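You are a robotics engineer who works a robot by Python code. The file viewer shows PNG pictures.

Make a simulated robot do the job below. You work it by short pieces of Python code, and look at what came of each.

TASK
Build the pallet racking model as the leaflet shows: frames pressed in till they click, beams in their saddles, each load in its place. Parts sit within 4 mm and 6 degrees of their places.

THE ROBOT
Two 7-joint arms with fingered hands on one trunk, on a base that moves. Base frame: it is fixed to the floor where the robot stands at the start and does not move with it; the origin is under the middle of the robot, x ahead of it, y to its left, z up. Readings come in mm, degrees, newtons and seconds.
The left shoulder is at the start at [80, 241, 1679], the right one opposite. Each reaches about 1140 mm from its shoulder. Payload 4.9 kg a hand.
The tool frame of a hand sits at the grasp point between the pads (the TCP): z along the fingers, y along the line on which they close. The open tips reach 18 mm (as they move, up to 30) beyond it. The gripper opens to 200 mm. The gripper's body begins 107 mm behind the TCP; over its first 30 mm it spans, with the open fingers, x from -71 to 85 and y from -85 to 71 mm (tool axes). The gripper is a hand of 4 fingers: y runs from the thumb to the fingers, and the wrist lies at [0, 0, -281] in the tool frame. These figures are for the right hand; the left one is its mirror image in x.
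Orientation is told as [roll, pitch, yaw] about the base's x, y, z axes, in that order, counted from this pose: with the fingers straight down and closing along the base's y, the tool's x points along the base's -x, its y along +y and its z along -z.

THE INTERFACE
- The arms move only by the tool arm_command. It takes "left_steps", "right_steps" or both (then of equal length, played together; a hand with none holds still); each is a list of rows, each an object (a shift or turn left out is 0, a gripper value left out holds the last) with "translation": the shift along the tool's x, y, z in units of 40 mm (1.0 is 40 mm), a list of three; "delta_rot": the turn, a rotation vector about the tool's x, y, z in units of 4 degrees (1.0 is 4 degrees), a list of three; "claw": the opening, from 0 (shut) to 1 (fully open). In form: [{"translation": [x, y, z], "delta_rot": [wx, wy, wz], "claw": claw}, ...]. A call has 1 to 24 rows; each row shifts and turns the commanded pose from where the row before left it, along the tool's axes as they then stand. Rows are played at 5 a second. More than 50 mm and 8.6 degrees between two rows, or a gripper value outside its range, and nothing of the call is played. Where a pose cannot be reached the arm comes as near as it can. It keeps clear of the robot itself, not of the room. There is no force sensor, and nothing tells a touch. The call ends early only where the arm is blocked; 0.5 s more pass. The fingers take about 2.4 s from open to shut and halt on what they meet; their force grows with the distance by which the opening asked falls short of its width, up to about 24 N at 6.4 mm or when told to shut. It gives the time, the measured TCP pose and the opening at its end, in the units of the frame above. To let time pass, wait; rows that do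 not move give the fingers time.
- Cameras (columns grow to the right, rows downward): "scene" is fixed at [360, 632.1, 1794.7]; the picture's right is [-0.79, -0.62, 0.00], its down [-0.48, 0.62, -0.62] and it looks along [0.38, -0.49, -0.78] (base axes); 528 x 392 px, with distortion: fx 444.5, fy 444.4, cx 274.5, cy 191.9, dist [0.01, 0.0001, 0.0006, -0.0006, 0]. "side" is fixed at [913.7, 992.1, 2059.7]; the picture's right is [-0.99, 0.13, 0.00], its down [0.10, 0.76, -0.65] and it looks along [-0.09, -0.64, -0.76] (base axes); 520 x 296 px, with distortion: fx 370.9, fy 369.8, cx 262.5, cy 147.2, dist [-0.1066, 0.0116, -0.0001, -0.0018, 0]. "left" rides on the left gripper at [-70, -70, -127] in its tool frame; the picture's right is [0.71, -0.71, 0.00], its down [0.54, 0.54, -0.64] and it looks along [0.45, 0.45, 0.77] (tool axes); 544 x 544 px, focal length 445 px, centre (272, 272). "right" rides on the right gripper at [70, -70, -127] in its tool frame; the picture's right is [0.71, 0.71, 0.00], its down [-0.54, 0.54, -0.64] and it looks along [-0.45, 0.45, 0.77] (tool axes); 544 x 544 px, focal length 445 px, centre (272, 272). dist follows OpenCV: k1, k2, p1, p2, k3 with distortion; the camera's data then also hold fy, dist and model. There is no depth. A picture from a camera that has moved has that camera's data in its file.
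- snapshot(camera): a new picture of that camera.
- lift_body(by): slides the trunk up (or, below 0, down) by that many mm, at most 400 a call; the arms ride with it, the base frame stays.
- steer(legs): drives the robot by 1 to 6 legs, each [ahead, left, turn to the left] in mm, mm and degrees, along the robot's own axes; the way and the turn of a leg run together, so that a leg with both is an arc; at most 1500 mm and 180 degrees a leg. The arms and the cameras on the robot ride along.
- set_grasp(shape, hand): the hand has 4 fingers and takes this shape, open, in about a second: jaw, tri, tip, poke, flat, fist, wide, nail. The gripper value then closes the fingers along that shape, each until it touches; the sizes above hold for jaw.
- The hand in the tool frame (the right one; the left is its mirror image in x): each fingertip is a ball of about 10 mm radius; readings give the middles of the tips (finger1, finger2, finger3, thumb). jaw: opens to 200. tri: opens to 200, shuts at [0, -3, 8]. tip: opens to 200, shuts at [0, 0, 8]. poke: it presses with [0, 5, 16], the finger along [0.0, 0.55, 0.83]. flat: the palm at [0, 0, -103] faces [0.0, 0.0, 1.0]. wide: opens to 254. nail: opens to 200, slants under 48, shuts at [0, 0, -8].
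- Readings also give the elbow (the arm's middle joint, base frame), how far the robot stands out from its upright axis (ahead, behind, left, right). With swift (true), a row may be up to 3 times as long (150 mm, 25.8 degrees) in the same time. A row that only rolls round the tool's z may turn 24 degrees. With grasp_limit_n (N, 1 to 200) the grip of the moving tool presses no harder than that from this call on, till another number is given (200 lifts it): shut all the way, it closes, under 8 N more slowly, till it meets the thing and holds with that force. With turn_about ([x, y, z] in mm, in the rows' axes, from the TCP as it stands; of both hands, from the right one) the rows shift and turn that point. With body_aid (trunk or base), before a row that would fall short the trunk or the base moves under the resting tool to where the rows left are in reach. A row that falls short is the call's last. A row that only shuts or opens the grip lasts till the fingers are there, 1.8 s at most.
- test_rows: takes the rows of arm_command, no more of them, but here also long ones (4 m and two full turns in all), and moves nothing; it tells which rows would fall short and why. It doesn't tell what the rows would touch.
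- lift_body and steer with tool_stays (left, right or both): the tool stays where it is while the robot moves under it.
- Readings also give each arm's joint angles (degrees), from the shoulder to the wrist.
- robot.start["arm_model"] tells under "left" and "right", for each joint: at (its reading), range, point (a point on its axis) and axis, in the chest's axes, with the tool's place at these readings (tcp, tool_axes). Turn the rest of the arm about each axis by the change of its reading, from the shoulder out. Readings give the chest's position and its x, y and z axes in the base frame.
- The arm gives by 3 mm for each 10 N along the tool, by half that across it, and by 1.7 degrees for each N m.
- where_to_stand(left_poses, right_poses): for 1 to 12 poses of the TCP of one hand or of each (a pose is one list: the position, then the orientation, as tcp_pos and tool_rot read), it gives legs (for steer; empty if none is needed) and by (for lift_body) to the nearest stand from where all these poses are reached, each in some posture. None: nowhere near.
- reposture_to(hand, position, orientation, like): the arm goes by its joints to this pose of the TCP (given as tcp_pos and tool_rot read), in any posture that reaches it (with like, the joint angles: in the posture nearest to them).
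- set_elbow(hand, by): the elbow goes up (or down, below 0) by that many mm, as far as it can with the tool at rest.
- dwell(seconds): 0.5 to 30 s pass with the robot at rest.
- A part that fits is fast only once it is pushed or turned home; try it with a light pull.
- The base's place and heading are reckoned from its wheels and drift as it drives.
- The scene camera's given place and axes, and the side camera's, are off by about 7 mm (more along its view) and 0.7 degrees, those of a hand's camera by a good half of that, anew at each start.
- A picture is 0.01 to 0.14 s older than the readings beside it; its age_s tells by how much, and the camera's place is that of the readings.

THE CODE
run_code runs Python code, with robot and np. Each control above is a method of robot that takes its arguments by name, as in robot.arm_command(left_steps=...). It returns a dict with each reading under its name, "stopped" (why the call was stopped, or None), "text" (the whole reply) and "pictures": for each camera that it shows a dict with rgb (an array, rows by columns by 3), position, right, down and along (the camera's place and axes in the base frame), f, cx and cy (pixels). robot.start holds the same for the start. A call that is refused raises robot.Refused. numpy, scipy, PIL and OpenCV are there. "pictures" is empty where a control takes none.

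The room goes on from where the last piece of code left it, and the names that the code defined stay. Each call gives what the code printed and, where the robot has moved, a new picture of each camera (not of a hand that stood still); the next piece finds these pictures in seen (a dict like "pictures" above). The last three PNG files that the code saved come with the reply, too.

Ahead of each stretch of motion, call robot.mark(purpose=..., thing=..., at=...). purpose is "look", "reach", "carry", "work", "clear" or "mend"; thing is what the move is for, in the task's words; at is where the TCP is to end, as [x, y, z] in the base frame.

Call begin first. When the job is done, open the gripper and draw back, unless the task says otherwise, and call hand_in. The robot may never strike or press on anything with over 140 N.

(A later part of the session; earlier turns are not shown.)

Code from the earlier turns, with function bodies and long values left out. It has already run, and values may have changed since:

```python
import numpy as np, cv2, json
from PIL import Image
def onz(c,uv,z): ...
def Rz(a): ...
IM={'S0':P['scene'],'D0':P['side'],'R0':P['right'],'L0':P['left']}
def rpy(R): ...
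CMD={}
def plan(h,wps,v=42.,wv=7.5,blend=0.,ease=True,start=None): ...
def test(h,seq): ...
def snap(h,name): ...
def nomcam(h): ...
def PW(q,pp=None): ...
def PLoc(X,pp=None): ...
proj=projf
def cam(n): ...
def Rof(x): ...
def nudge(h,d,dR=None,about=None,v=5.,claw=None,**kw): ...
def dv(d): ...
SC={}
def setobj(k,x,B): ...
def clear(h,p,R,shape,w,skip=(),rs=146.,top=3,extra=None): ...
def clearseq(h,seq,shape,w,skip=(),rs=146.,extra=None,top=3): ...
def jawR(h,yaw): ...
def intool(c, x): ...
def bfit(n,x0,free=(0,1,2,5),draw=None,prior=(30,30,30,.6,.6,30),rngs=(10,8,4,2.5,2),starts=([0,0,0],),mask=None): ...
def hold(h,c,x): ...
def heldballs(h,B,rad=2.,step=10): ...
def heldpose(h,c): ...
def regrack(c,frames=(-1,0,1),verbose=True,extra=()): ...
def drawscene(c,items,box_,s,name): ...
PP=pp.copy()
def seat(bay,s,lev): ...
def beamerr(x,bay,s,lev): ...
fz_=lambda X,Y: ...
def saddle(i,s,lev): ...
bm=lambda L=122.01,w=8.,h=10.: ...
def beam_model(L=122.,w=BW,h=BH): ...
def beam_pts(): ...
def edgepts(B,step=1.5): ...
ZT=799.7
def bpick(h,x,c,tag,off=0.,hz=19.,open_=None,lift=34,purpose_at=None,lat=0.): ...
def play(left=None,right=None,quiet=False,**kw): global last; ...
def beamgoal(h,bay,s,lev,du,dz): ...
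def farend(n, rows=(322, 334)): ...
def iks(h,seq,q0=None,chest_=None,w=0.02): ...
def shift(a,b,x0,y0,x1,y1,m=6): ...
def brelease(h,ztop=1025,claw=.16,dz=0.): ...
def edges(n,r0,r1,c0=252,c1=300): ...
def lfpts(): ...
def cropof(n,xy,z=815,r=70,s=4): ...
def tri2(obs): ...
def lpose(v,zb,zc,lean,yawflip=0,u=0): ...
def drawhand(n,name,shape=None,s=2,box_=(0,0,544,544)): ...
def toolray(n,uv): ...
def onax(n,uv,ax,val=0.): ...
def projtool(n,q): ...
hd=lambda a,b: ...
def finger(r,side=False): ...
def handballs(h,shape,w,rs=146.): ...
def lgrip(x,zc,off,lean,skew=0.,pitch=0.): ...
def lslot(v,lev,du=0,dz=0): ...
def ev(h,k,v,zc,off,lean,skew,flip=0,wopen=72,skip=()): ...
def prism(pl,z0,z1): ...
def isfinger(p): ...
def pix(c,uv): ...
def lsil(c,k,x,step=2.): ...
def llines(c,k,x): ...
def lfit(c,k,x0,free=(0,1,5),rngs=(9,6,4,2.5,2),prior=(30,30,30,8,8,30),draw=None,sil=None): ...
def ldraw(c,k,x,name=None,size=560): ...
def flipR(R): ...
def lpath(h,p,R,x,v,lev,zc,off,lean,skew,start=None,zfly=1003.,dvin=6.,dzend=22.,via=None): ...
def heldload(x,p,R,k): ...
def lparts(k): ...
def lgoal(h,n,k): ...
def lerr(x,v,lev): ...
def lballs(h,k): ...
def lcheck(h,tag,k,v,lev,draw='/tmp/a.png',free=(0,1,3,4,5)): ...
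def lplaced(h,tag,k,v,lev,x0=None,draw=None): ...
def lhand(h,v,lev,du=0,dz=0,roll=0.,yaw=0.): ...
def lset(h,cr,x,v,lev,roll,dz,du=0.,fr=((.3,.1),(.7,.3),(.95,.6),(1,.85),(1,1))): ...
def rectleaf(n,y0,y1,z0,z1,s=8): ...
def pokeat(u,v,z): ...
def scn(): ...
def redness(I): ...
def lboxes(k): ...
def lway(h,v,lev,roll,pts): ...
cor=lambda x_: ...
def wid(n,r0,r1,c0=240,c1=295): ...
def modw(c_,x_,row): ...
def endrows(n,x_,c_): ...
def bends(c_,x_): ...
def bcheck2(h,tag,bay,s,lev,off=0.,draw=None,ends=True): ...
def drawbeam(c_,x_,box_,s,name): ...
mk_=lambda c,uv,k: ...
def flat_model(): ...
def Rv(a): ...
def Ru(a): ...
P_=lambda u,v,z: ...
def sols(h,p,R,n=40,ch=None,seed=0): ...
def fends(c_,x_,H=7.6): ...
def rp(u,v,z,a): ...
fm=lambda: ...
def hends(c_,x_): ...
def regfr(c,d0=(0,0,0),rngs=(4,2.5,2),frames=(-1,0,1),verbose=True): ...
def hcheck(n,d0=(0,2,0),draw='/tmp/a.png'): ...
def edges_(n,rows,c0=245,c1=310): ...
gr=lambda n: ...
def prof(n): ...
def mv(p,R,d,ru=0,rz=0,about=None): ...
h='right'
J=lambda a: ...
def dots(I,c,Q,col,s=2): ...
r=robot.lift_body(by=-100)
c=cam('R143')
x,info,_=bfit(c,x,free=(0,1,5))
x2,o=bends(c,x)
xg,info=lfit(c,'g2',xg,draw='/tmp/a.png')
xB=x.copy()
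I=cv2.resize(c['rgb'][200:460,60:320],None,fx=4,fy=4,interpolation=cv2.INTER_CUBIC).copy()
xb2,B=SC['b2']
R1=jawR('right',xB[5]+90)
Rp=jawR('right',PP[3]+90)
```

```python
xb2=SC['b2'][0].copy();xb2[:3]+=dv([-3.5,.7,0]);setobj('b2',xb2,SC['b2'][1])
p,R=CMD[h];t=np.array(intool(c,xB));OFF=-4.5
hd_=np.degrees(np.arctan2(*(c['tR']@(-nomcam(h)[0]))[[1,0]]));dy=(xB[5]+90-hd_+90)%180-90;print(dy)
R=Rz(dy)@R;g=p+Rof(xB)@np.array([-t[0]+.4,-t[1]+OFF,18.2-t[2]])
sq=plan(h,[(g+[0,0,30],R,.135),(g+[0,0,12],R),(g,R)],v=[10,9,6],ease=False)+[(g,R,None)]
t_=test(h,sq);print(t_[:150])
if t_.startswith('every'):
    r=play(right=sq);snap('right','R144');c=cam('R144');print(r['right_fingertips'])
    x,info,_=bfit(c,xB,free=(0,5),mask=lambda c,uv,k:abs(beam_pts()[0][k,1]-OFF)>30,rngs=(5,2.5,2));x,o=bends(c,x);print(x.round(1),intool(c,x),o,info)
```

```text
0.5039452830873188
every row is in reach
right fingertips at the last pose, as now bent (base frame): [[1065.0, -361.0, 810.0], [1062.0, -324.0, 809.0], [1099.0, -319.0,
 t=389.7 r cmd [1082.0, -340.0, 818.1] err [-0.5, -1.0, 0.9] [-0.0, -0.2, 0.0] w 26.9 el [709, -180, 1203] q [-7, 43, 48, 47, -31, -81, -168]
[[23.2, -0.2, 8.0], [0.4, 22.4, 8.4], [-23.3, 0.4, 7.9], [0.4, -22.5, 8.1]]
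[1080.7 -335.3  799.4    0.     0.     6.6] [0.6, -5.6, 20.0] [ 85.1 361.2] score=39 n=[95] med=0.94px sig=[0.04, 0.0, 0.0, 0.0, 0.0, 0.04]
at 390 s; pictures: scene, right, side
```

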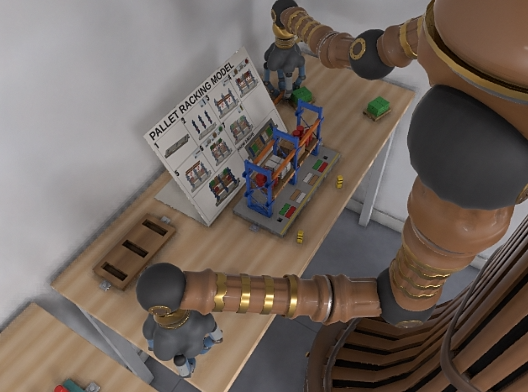

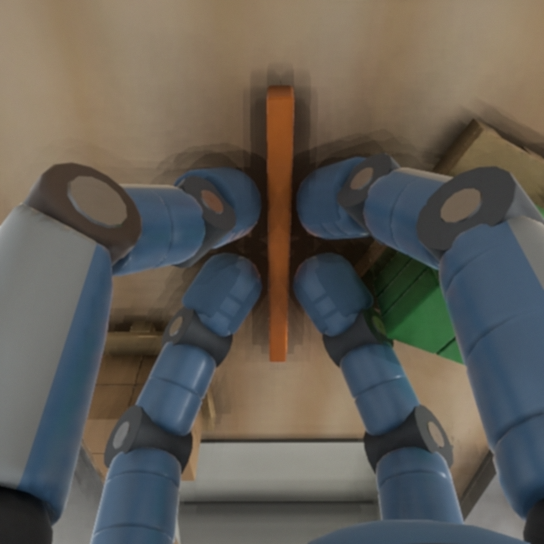

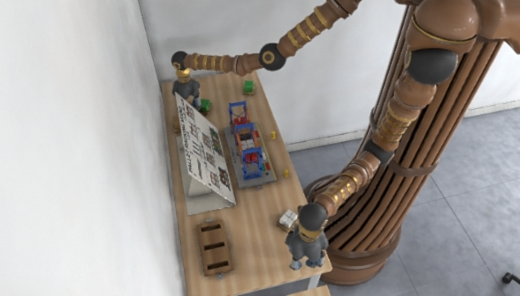

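```python
p,R=CMD[h];g=p+dv([-.4,0,-1.6])
r=play(right=[(g,R,None),(g,R,0.),(g,R,None),(g,R,None)],grasp_limit_n=3);w=r['right_grip_width'];print(w,r['right_fingertips'])
if 11<w<19:
    robot.mark(purpose='carry',thing='beam',at=(seat(-1,1,1)[0]+[0,0,18.5]).tolist())
    r=play(right=[(g+[0,0,z],R,None) for z in(3,9,18,30,42,52)]);print(r['right_grip_width'],r['right_fingertips'])
snap('right','R145');c=cam('R145');OFF=-5.6
x,info,_=bfit(c,np.r_[c['tp']-Rof(x)@[0,OFF,18.5],0,0,x[5]],free=(0,5),mask=lambda c,uv,k:abs(beam_pts()[0][k,1]-OFF)>27,rngs=(5,2.5,2));x,o=bends(c,x);print(x.round(1),intool(c,x),o,info)
hold(h,c,x);drawbeam(c,x,(200,50,350,400),3,'/tmp/a.png')
```

```text
t=391.0 r cmd [1081.6, -340.0, 816.5] err [2.4, -1.8, 1.7] [-0.1, -0.2, -0.1] w 14.0 el [710, -181, 1204] q [-7, 44, 48, 47, -31, -80, -168]
14.0 [[17.0, 1.1, 8.0], [1.1, 17.0, 8.9], [-16.3, -0.7, 7.9], [1.0, -16.1, 8.5]]
 t=392.7 r cmd [1081.6, -340.0, 868.5] err [-0.3, 1.0, 0.1] [-0.0, -0.2, 0.0] w 14.8 el [706, -160, 1198] q [-11, 43, 50, 57, -31, -88, -170]
14.8 [[17.0, 1.1, 8.0], [1.1, 17.0, 8.9], [-16.7, -0.5, 7.0], [1.0, -16.1, 8.5]]
[1080.9 -333.5  850.3    0.     0.     4.7] [0.4, -6.1, 18.1] [ 88.9 365.1] score=85 n=[127] med=0.31px sig=[0.02, 0.0, 0.0, 0.0, 0.0, 0.02]
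at 393 s; pictures: scene, right, side, a.png
```

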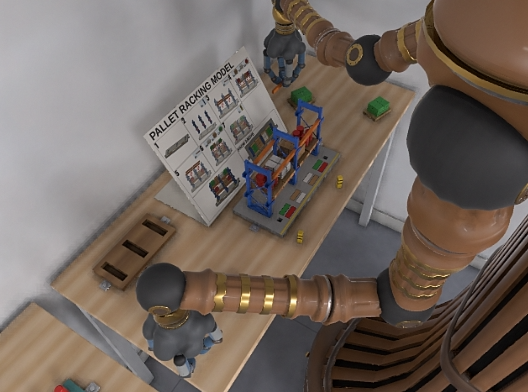

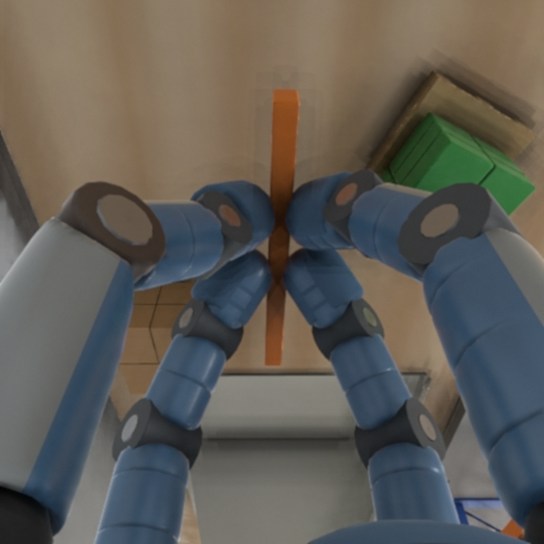

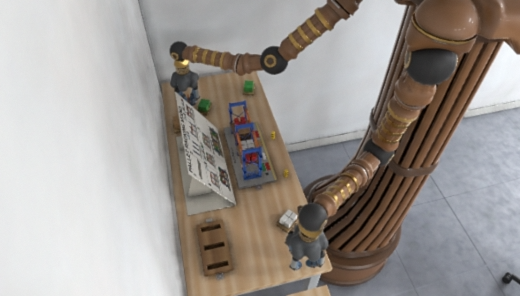

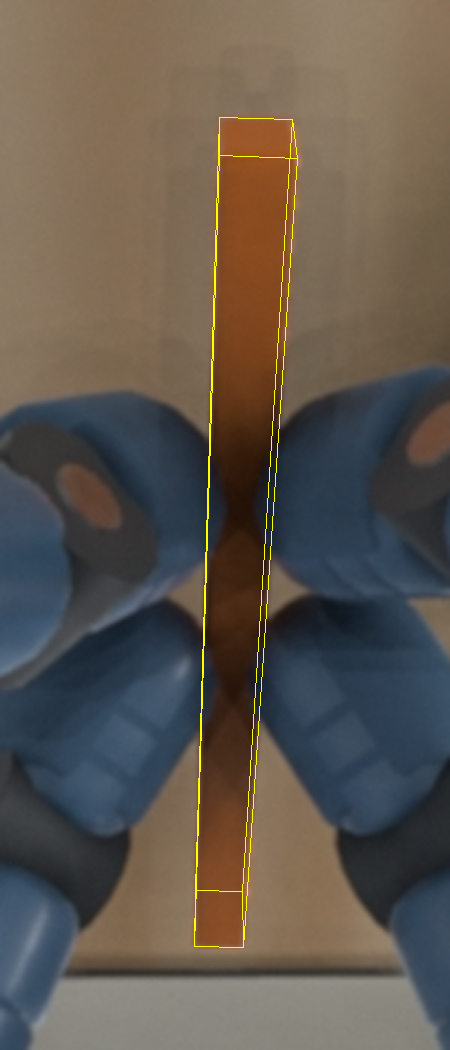

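```python
SC.pop('B8',None);FLIP=2
g,Rg=beamgoal(h,-1,1,1,14,13);print(PLoc(g).round(1),rpy(Rg))
gl=PLoc(g)
wps=[(P_(150,-315,165),Rg),(P_(85,-235,222),Rg),(P_(gl[0]+6,gl[1]-25,222),Rg),(P_(gl[0]+2,gl[1],208),Rg),(g+dv([1,0,14]),Rg),(g,Rg)]
sq=plan(h,wps,v=[36,42,40,22,14,7],blend=.7);print(len(sq),clearseq(h,sq,'jaw',15,extra=heldballs(h,beam_model()),top=5));t_=test(h,sq);print(t_[:200])
```

```text
[ 47.3 -72.1 163.3] [-0.1776054  -0.09474053 53.40001435]
17 [(6.2, 'frame0', 'held', 16), (6.3, 'frame-1', 'held', 16), (11.8, 'beamLR1', 'held', 16), (26.1, 'g2', 'f[0, 1]2', 0), (40.7, 'bR0', 'f[0, 1]2', 16)]
every row is in reach
right fingertips at the last pose, as now bent (base frame): [[887.0, -113.0, 969.0], [884.0, -91.0, 969.0], [909.0, -87.0, 970.0], [911.0, -109.0, 969.0]]
at 393 s; pictures: scene, side
```

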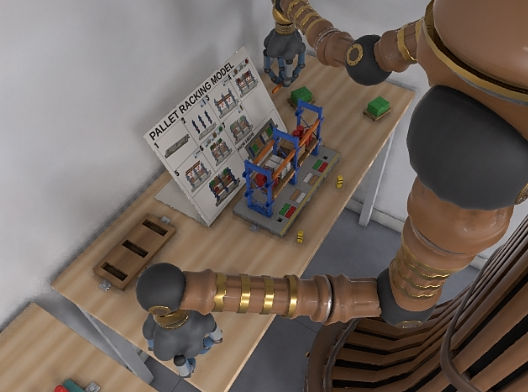

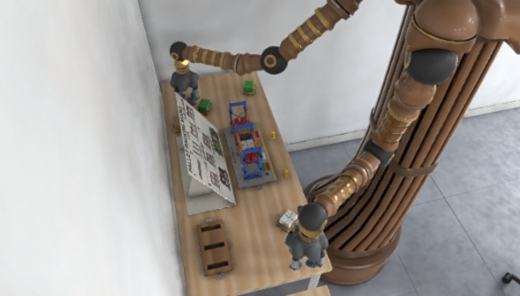

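```python
r=play(right=sq);print(r['right_fingertips'])
x,cr=bcheck2(h,'146',-1,1,1,off=-6.1,draw='/tmp/a.png')
```

```text
t=400.4 r cmd [898.5, -99.0, 977.2] err [-0.2, -1.1, 0.2] [0.1, 0.1, 0.2] w 15.4 el [647, -436, 1246] q [49, 55, -96, 107, 54, -95, -85]
[[16.7, -0.5, 8.1], [1.1, 15.8, 6.9], [-15.8, 0.1, 7.5], [1.0, -16.1, 8.5]]
  rack [31, 154, 122, 108] [0.39, 1.31, 2.16, -0.5, 0.01, 0.02] [0.21, 0.36, 0.85, 0.11]
R146 mid [13.6, -0.1, 13.2] right end u,z [15.0, 13.6] left end u,z [12.1, 12.8] gap 123.6 | inhand [0.2, -6.6, 19.0] [ 89.7 364.3] score=91 n=[130] med | by hold [13.5, -0.7, 14.1] true-cmd [-0.5 -0.6  1.2]
at 400 s; pictures: scene, right, side, a.png
```

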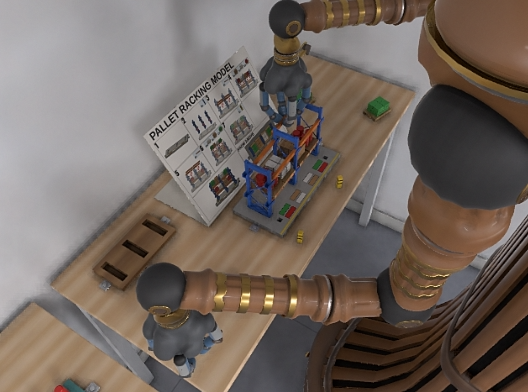

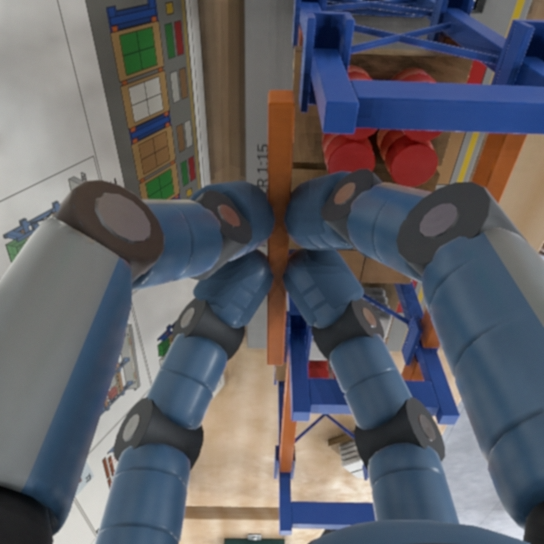

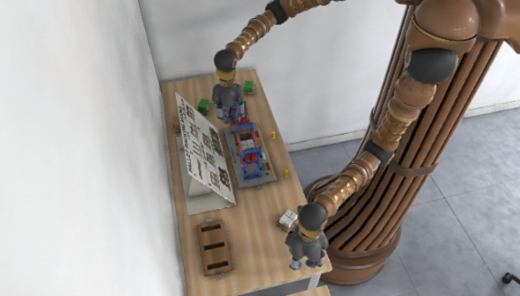

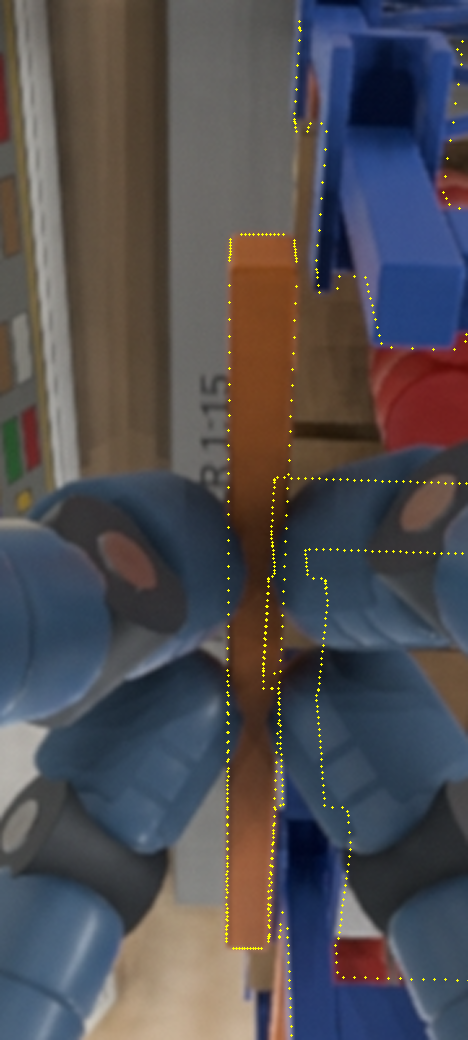

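```python
hold(h,cr,x)
r=nudge(h,[-3.8,.1,-1],dR=[0,0,-1.36],about=x[:3],v=2.5);print(r['right_fingertips'])
x,cr=bcheck2(h,'147',-1,1,1,off=-6.4,draw='/tmp/a.png')
c2=regfr(cam('R147'),(0,.5,1));x2,o=bends(c2,heldpose(h,c2));print(beamerr(x2,-1,1,1)[0])
```

```text
t=401.1 r cmd [894.6, -99.4, 976.2] err [-0.6, -1.6, 0.9] [0.1, 0.1, -0.0] w 15.4 el [650, -436, 1242] q [49, 54, -96, 108, 54, -95, -83]
[[16.7, -0.5, 8.1], [1.1, 15.8, 6.9], [-15.8, 0.1, 7.5], [1.0, -16.1, 8.5]]
  rack [32, 164, 145, 94] [-0.05, 1.96, 1.69, -0.44, -0.01, 0.09] [0.13, 0.34, 1.28, 0.07]
R147 mid [9.3, 0.2, 12.2] right end u,z [9.1, 12.6] left end u,z [9.6, 11.9] gap 123.6 | inhand [0.2, -6.7, 19.1] [ 89.9 364.2] score=93 n=[117] med | by hold [9.4, 0.2, 12.3] true-cmd [-0.9 -0.4  1.3]
  frames [166, 146, 97] [0.05, 1.54, 0.61] [-0.17, 0.08, 0.12, -0.86] [0.38, 0.43, 0.09]
mid [9.1, 0.5, 11.7] right end u,z [8.9, 11.7] left end u,z [9.2, 11.6] gap 123.6
at 401 s; pictures: scene, right, side, a.png
```

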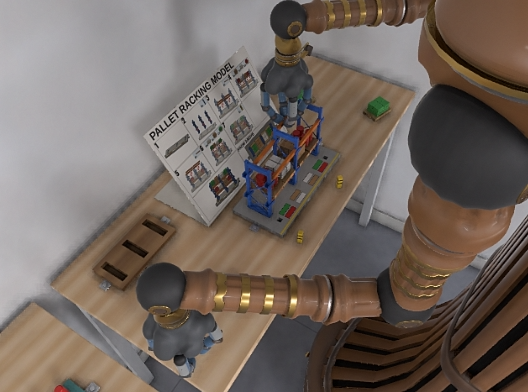

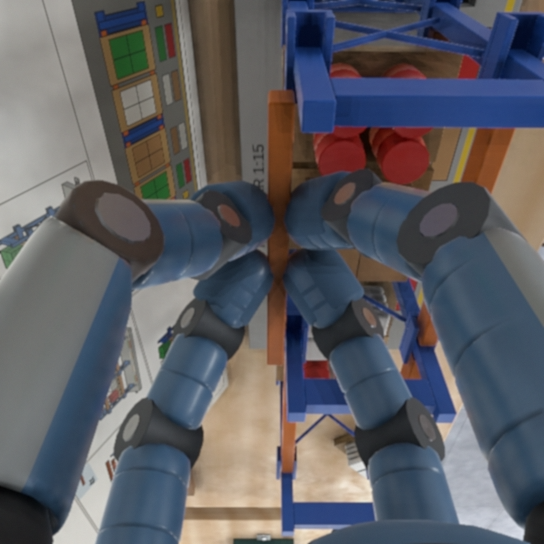

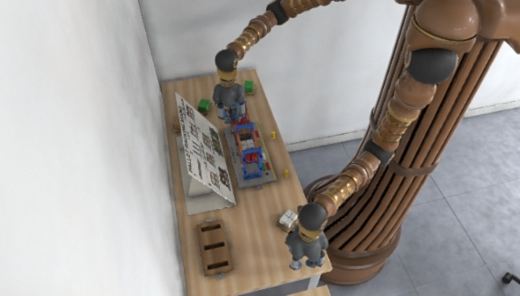

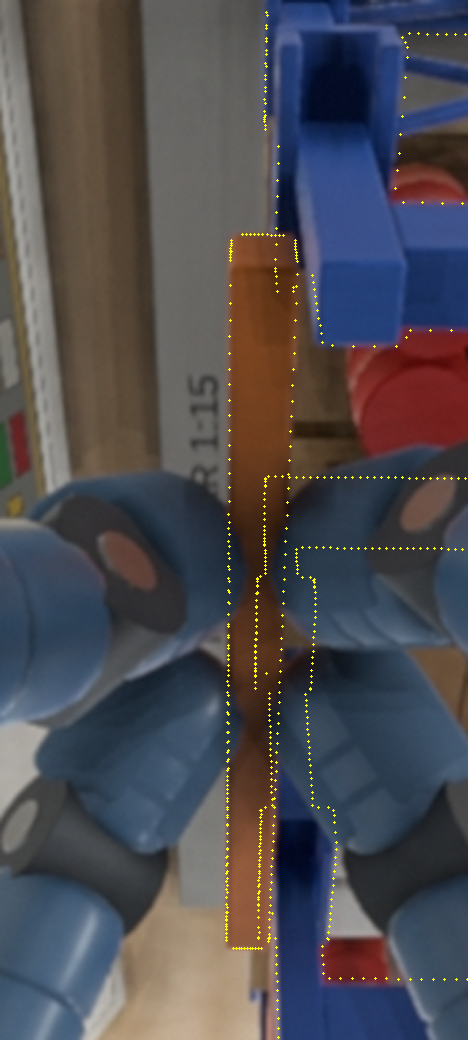

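```python
hold(h,cr,x)
r=nudge(h,[-4.6,0,-.5],dR=[0,0,.15],v=2.3);print(r['right_fingertips'])
x,cr=bcheck2(h,'148',-1,1,1,off=-6.4,draw='/tmp/a.png')
c2=regfr(cam('R148'),(0,1,.5));x2,o=bends(c2,heldpose(h,c2));print(beamerr(x2,-1,1,1)[0])
print(edges_('R147',(106,140,170,335,352)));print(edges_('R148',(106,140,170,335,352)))
```

```text
t=402.2 r cmd [890.0, -99.9, 975.7] err [-0.8, -1.5, 1.4] [0.1, 0.1, -0.2] w 15.4 el [641, -437, 1238] q [50, 54, -97, 108, 54, -95, -83]
[[16.7, -0.5, 8.1], [1.1, 15.8, 6.9], [-15.8, 0.1, 7.5], [1.0, -16.1, 8.5]]
  rack [38, 280, 162, 130] [-1.04, 1.8, 1.03, -0.36, -0.12, -0.03] [0.4, 0.29, 1.15, 0.22]
R148 mid [4.6, 0.1, 11.7] right end u,z [4.3, 12.0] left end u,z [5.0, 11.4] gap 123.6 | inhand [0.3, -6.3, 18.8] [ 88.9 364.3] score=85 n=[114] med | by hold [4.7, 0.5, 11.3] true-cmd [-1.  -0.2  0.9]
  frames [275, 154, 133] [-1.01, 1.62, 0.1] [-0.14, -0.08, -0.03, -0.66] [0.27, 0.42, 0.08]
mid [4.5, 0.4, 11.2] right end u,z [4.2, 11.2] left end u,z [4.8, 11.2] gap 123.6
[[267.97, 296.87, 28.9], [267.88, 292.0, 24.12], [267.98, 291.0, 23.02], [266.91, 286.43, 19.52], [304.84, 286.54, -18.3]]
[[268.19, 281.01, 12.81], [268.0, 291.94, 23.94], [267.98, 291.15, 23.17], [267.01, 286.21, 19.2], [296.8, 284.75, -12.05]]
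at 402 s; pictures: scene, right, side, a.png
```

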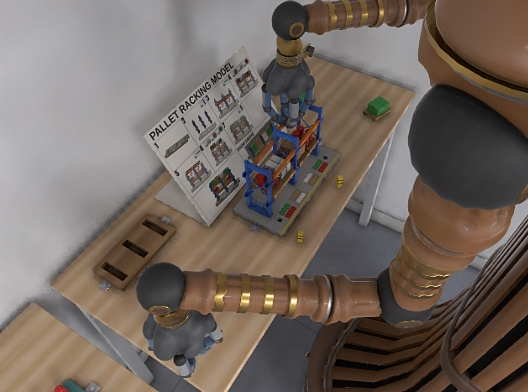

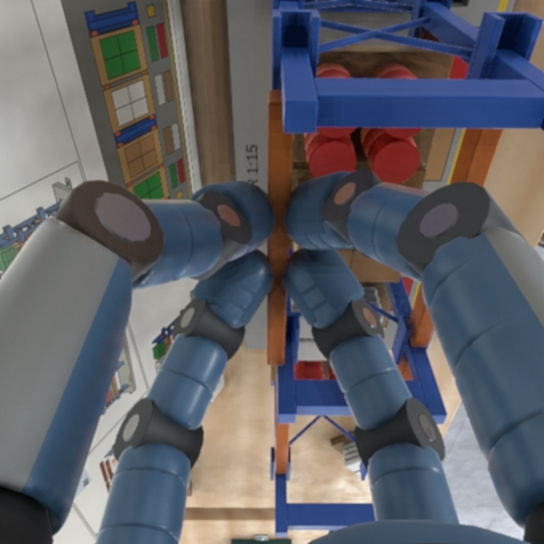

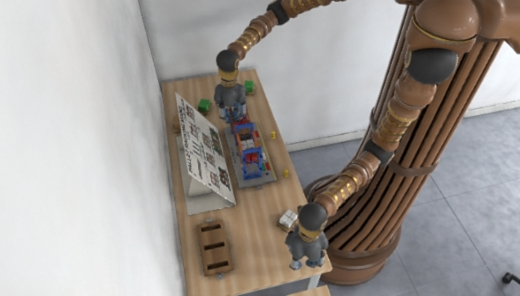

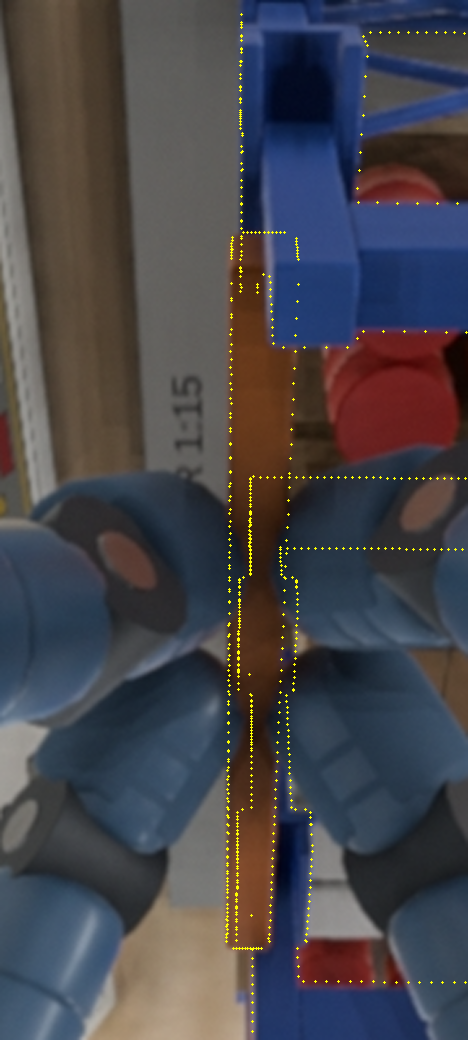

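```python
r=nudge(h,[-4.6,0,-1.3],dR=[0,0,.27],v=2.3);print(r['right_fingertips'])
x,cr=bcheck2(h,'149',-1,1,1,off=-6.4,draw='/tmp/a.png',ends=False)
c2=regfr(cam('R149'),(0,1,.5));print(beamerr(heldpose(h,c2),-1,1,1)[0])
print(edges_('R149',(140,170,335,352)))
Image.fromarray(np.hstack([cv2.resize(IM['R149']['rgb'][y0:y0+180,225:335],None,fx=5,fy=5,interpolation=cv2.INTER_CUBIC) for y0 in(0,290)])).save('/tmp/a.png')
```

```text
t=402.9 r cmd [885.4, -100.5, 974.4] err [-0.2, -0.9, -0.6] [0.2, 0.2, 0.1] w 15.4 el [640, -440, 1242] q [50, 54, -97, 109, 54, -95, -83]
[[16.7, -0.5, 8.1], [1.1, 15.8, 6.9], [-15.8, 0.1, 7.5], [1.0, -16.1, 8.5]]
  rack [44, 207, 156, 196] [-0.75, 1.02, 1.49, -0.32, -0.05, -0.1] [0.38, 0.58, 1.01, 0.12]
R149 mid [-0.1, 0.6, 9.5] right end u,z [0.1, 9.7] left end u,z [-0.4, 9.4] gap 123.6 | inhand [0.3, -6.8, 19.1] None score=44 n=[89] med= | by hold [-0.0, 0.6, 9.5] true-cmd [-1.  -0.1  0.4]
  frames [190, 159, 189] [-0.11, 0.92, 0.21] [-0.08, 0.27, -0.04, -0.77] [0.27, 0.36, 0.09]
mid [-0.3, 1.1, 8.8] right end u,z [-0.1, 8.6] left end u,z [-0.6, 8.9] gap 123.6
[[267.44, 289.93, 22.49], [266.61, 289.71, 23.11], [266.79, 284.48, 17.69], [266.86, 283.55, 16.69]]
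at 403 s; pictures: scene, right, side, a.png
```

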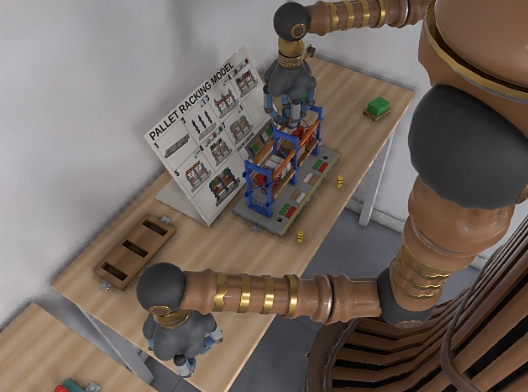

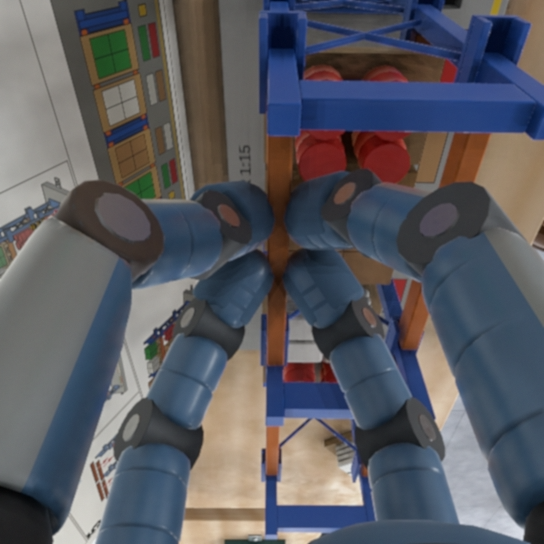

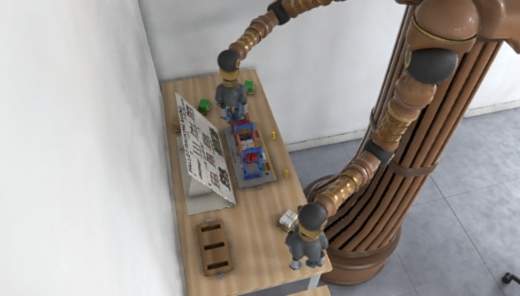

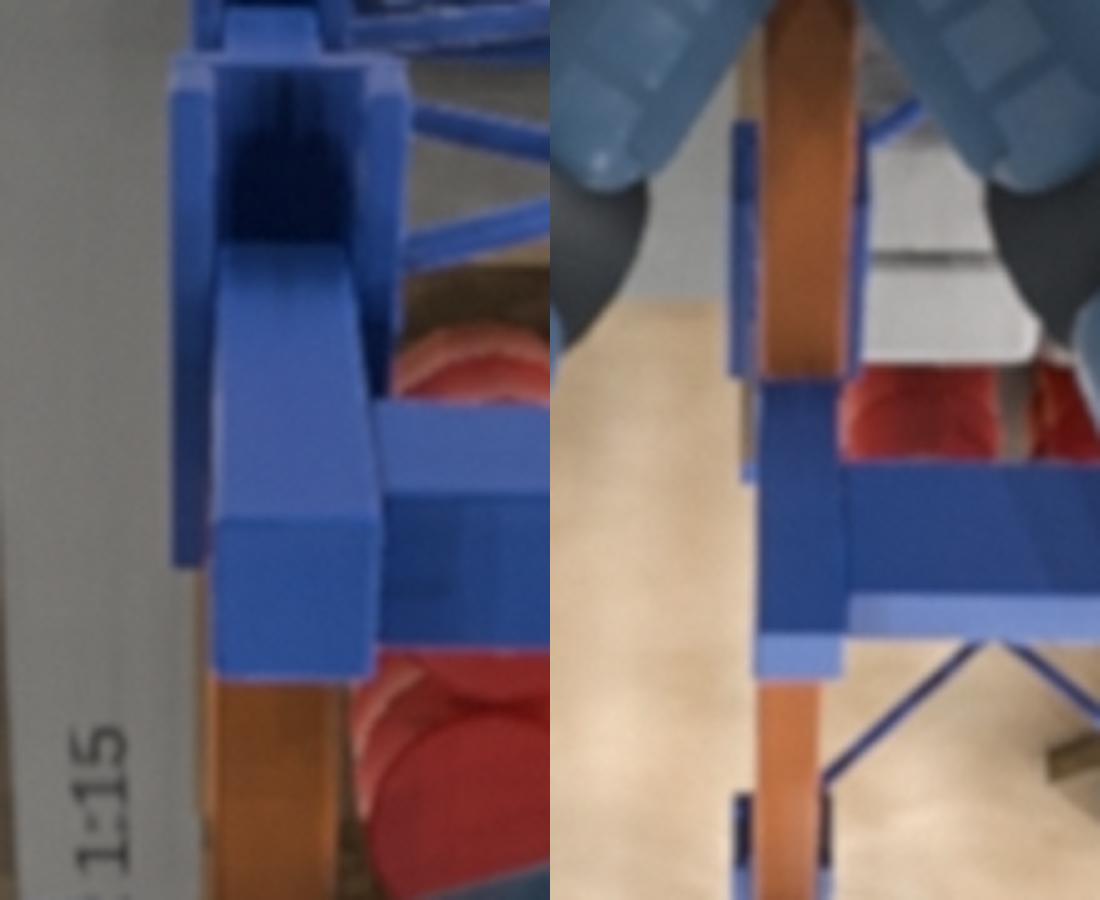

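```python
r=nudge(h,[0,-.4,-4.8],v=2.4);print(r['right_fingertips'])
x,cr=bcheck2(h,'150',-1,1,1,off=-6.4,ends=False)
c2=regfr(cam('R150'),(0,1,.5));print(beamerr(heldpose(h,c2),-1,1,1)[0])
print(edges_('R150',(150,170,335,352)))
Image.fromarray(np.hstack([cv2.resize(IM[n]['rgb'][y0:y0+180,235:315],None,fx=5,fy=5,interpolation=cv2.INTER_CUBIC) for y0 in(20,290) for n in('R149','R150')])).save('/tmp/a.png')
```

```text
t=403.8 r cmd [885.5, -100.9, 969.6] err [-1.4, -1.8, 0.1] [0.2, 0.2, 0.1] w 15.4 el [639, -438, 1238] q [50, 54, -98, 109, 53, -95, -83]
[[16.7, -0.5, 8.1], [0.5, 16.0, 7.1], [-16.0, -0.9, 7.5], [1.0, -16.1, 8.5]]
  rack [46, 205, 143, 226] [-0.53, 1.53, 1.2, -0.2, -0.0, -0.13] [0.25, 0.37, 0.68, 0.24]
R150 mid [-0.5, 0.3, 5.2] right end u,z [-0.7, 5.3] left end u,z [-0.3, 5.2] gap 123.6 | inhand [0.0, -6.7, 19.1] None score=42 n=[82] med= | by hold [-0.7, 0.3, 5.2] true-cmd [-1.7  0.   0.9]
  frames [195, 144, 188] [0.88, 1.54, -0.39] [0.01, 0.59, -0.03, -0.65] [0.37, 0.48, 0.2]
mid [-1.1, 1.0, 4.2] right end u,z [-0.8, 3.9] left end u,z [-1.3, 4.5] gap 123.6
[[296.82, 290.12, -6.7], [263.89, 289.8, 25.9], [264.38, 284.35, 19.97], [265.03, 283.51, 18.48]]
at 404 s; pictures: scene, right, side, a.png
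```

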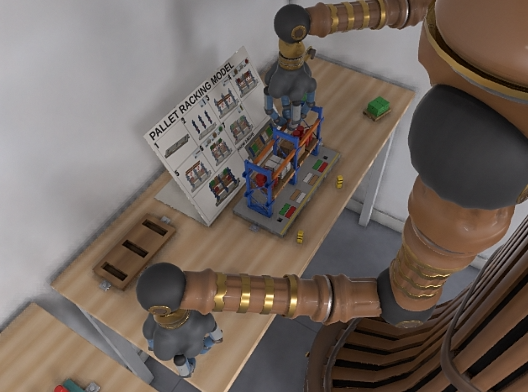

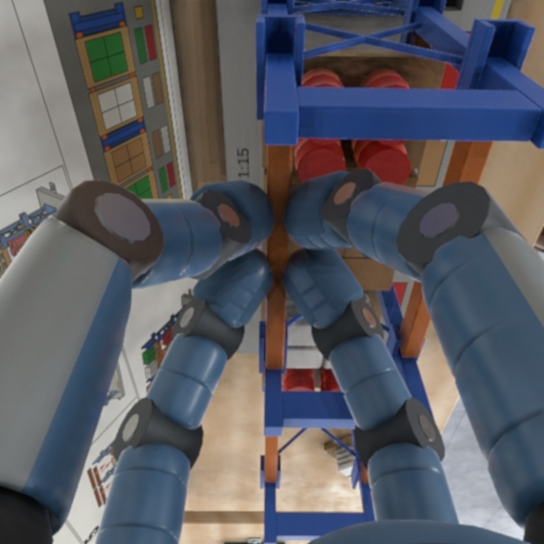

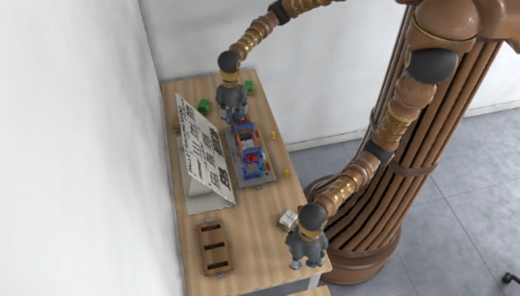

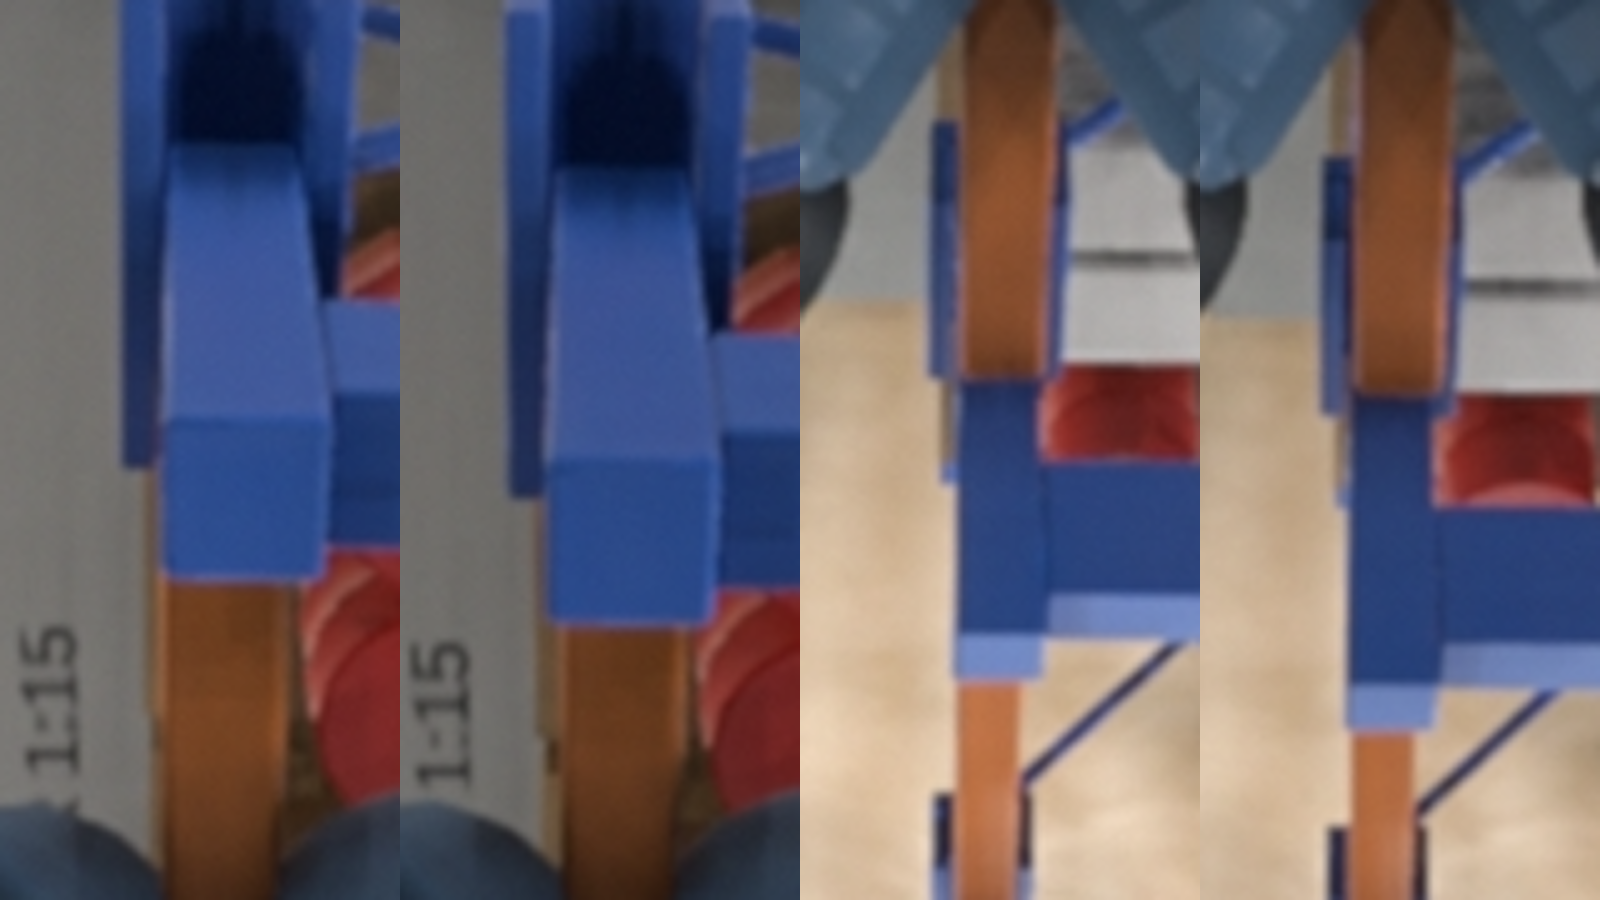

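```python
p,R=CMD[h]
robot.mark(purpose='mend',thing='beam',at=(p+dv([1.1,0,-4])).tolist())
r=play(right=[(p+dv(d),R,None) for d in([.2,0,2.8],[1.1,0,2.8],[1.1,0,2.8],[1.1,0,1.2],[1.1,0,-.3])]);print(r['right_fingertips'])
x,cr=bcheck2(h,'151',-1,1,1,off=-6.4,ends=False)
c2=regfr(cam('R151'),(0,1,.5));print(beamerr(heldpose(h,c2),-1,1,1)[0])
Image.fromarray(np.hstack([cv2.resize(IM[n]['rgb'][y0:y0+180,235:315],None,fx=5,fy=5,interpolation=cv2.INTER_CUBIC) for y0 in(20,290) for n in('R149','R151')])).save('/tmp/a.png')
```

```text
t=405.1 r cmd [886.6, -100.7, 969.3] err [-1.8, -0.4, -0.6] [0.2, 0.2, 0.1] w 15.4 el [639, -438, 1238] q [50, 54, -98, 109, 53, -95, -84]
[[16.7, -0.5, 8.1], [0.5, 16.0, 7.1], [-16.0, -0.9, 7.5], [1.0, -16.1, 8.5]]
  rack [44, 230, 142, 140] [-0.48, 1.26, 1.55, -0.74, 0.04, -0.12] [0.91, 0.53, 0.67, 0.07]
R151 mid [0.2, -0.0, 3.8] right end u,z [0.1, 4.4] left end u,z [0.3, 3.3] gap 123.6 | inhand [0.1, -6.7, 19.1] None score=41 n=[90] med= | by hold [0.0, 0.0, 3.8] true-cmd [-2.1 -0.1 -0.2]
  frames [218, 141, 130] [-0.28, 0.95, 0.69] [-0.44, 0.15, -0.07, -0.66] [0.5, 0.42, 0.13]
mid [-0.2, 0.4, 3.6] right end u,z [0.0, 3.8] left end u,z [-0.4, 3.3] gap 123.6
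at 405 s; pictures: scene, side, a.png
```

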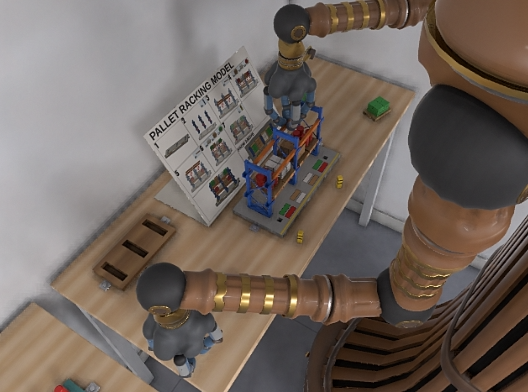

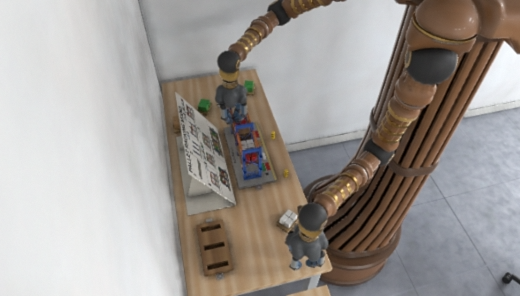

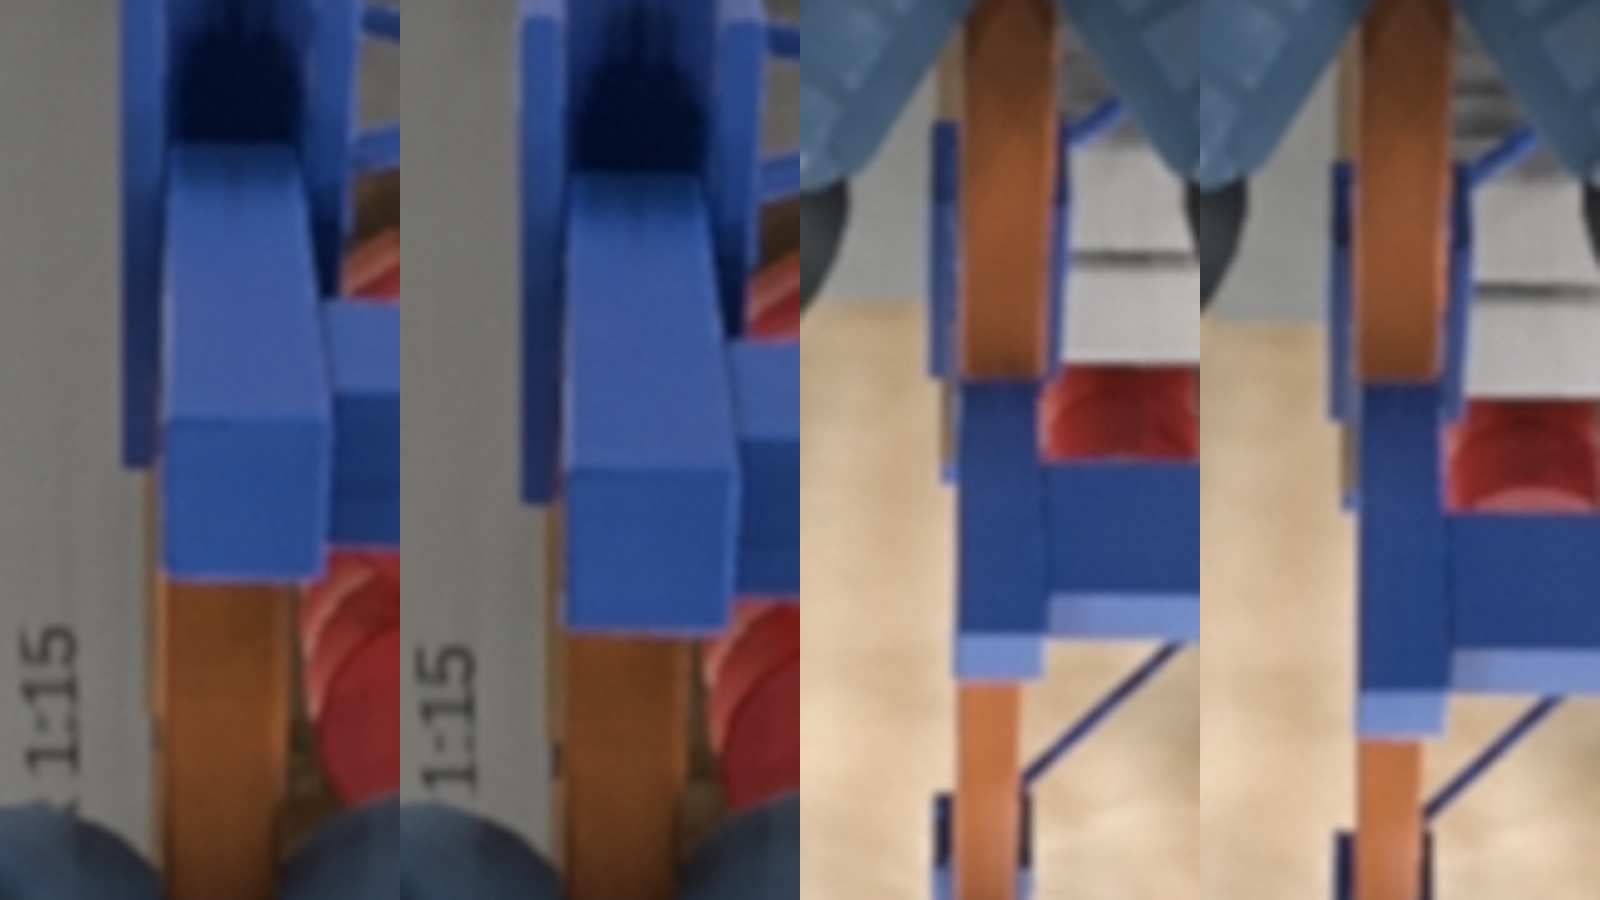

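```python
r=nudge(h,[0,0,-3.2],v=1.7);print(r['right_fingertips'])
r=brelease(h,ztop=1022,claw=.145)
snap('right','R152');c=cam('R152');cr=regrack(c)
m,yaw,gap=seat(-1,1,1);setobj('beamRR1',np.r_[m,0,0,yaw],beam_model())
drawscene(cr,[SC['beamRR1'],SC['beamRF1'],SC['beamLR1'],SC['beamLF1']],(180,0,544,480),2.2,'/tmp/a.png')
```

```text
t=405.8 r cmd [886.6, -100.7, 966.1] err [-2.0, -1.5, -0.7] [0.2, 0.2, 0.1] w 15.4 el [640, -440, 1241] q [50, 54, -98, 108, 53, -94, -84]
[[16.7, -0.5, 8.1], [0.5, 16.0, 7.1], [-16.0, -0.9, 7.5], [1.0, -16.1, 8.5]]
 t=407.2 r cmd [886.6, -100.7, 966.1] err [-1.9, -1.5, -0.5] [0.2, 0.2, 0.1] w 29.6 el [640, -440, 1241] q [50, 54, -98, 108, 53, -94, -84]
 t=408.4 r cmd [886.6, -100.7, 1022.0] err [-2.1, -1.8, 0.1] [0.2, -0.1, 0.0] w 29.6 el [654, -447, 1260] q [50, 56, -94, 113, 57, -99, -81]
  rack [21, 154, 104, 304] [-2.52, -0.61, 1.64, 0.49, -0.77, -0.16] [2.32, 0.39, 0.93, 0.34]
at 408 s; pictures: scene, right, side, a.png
```

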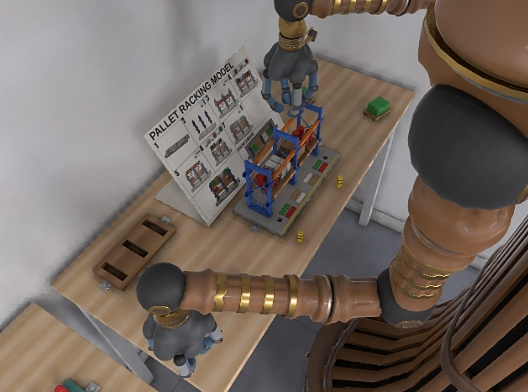

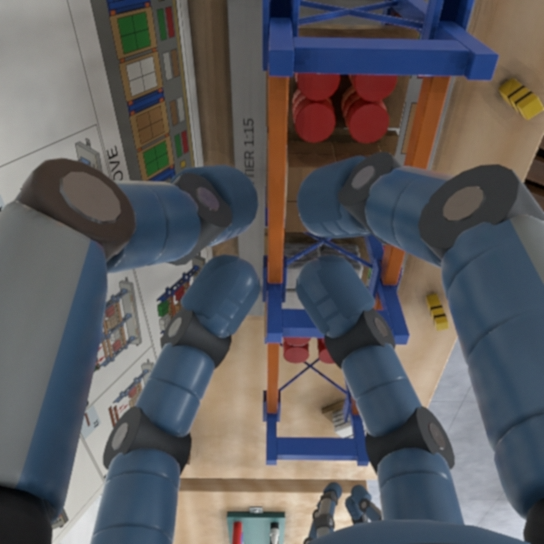

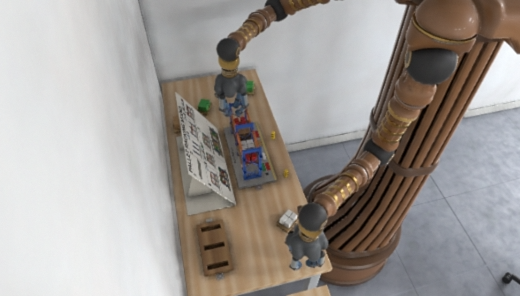

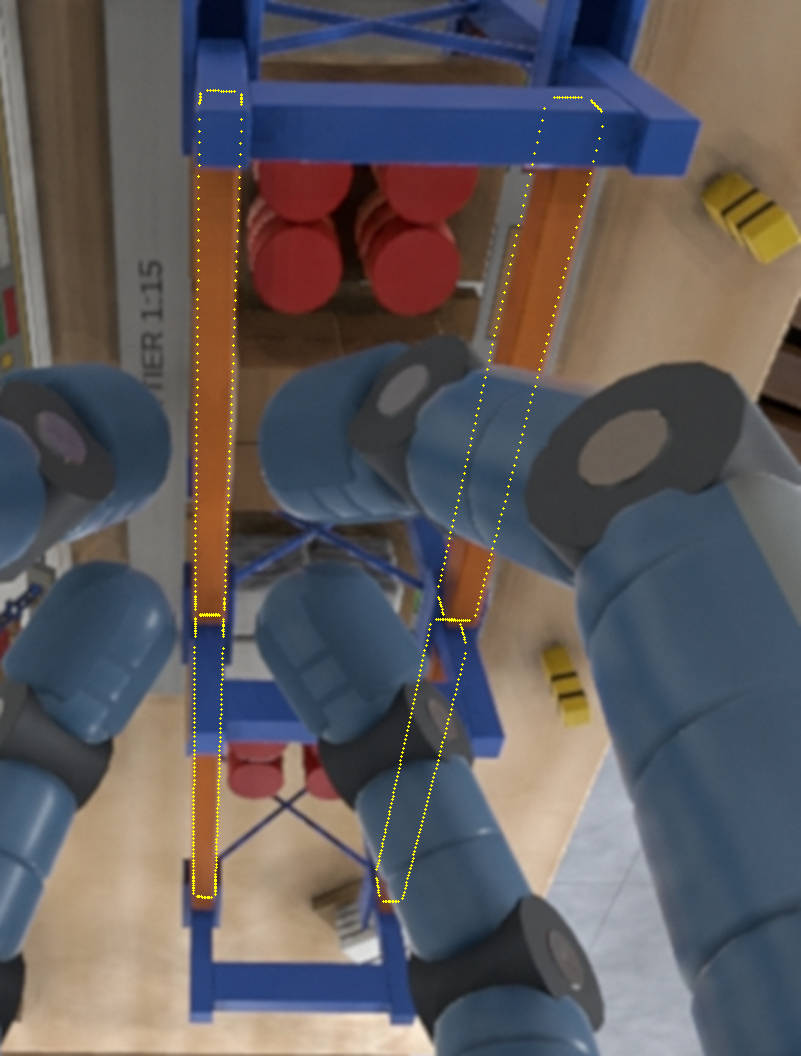

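```python
ims=[]
for n in('R143','R144','R145'):
    x,info=lfit(n,'b2',SC['b2'][0],rngs=(5,3,2));print(n,x.round(1),PLoc(x[:3]).round(1),info);ims.append(ldraw(cam(n),'b2',x,None,520))
Image.fromarray(np.hstack(ims)).save('/tmp/a.png')
c=cam('R143')
print(PLoc(onz(c,np.array([[300,374],[300,438],[193,438],[438,374]],float),ZT+2)).round(1))
c=cam('R142');print(PLoc(onz(c,np.array([[66,20],[85,110],[105,170],[155,345]],float),ZT)).round(1))
```

```text
R143 [1133.4 -241.   799.7    0.     0.    97.3] [ 264.1 -240.3  -14.3] n=[44] inl=44 med=0.03
R144 [1131.7 -241.   799.7    0.     0.   101.5] [ 262.4 -240.2  -14.3] n=[38] inl=30 med=0.28
R145 [1134.1 -241.   799.7    0.     0.    97.3] [ 264.7 -240.4  -14.3] n=[57] inl=60 med=0.02
[[ 189.5 -176.3  -12.3]
 [ 187.2  -91.8  -12.3]
 [ 273.9  -92.5  -12.3]
 [  94.9 -175.4  -12.3]]
[[ 325.8 -373.1  -14.3]
 [ 329.9 -320.9  -14.3]
 [ 328.1 -277.5  -14.3]
 [ 328.1  -84.2  -14.3]]
at 408 s; pictures: a.png
```

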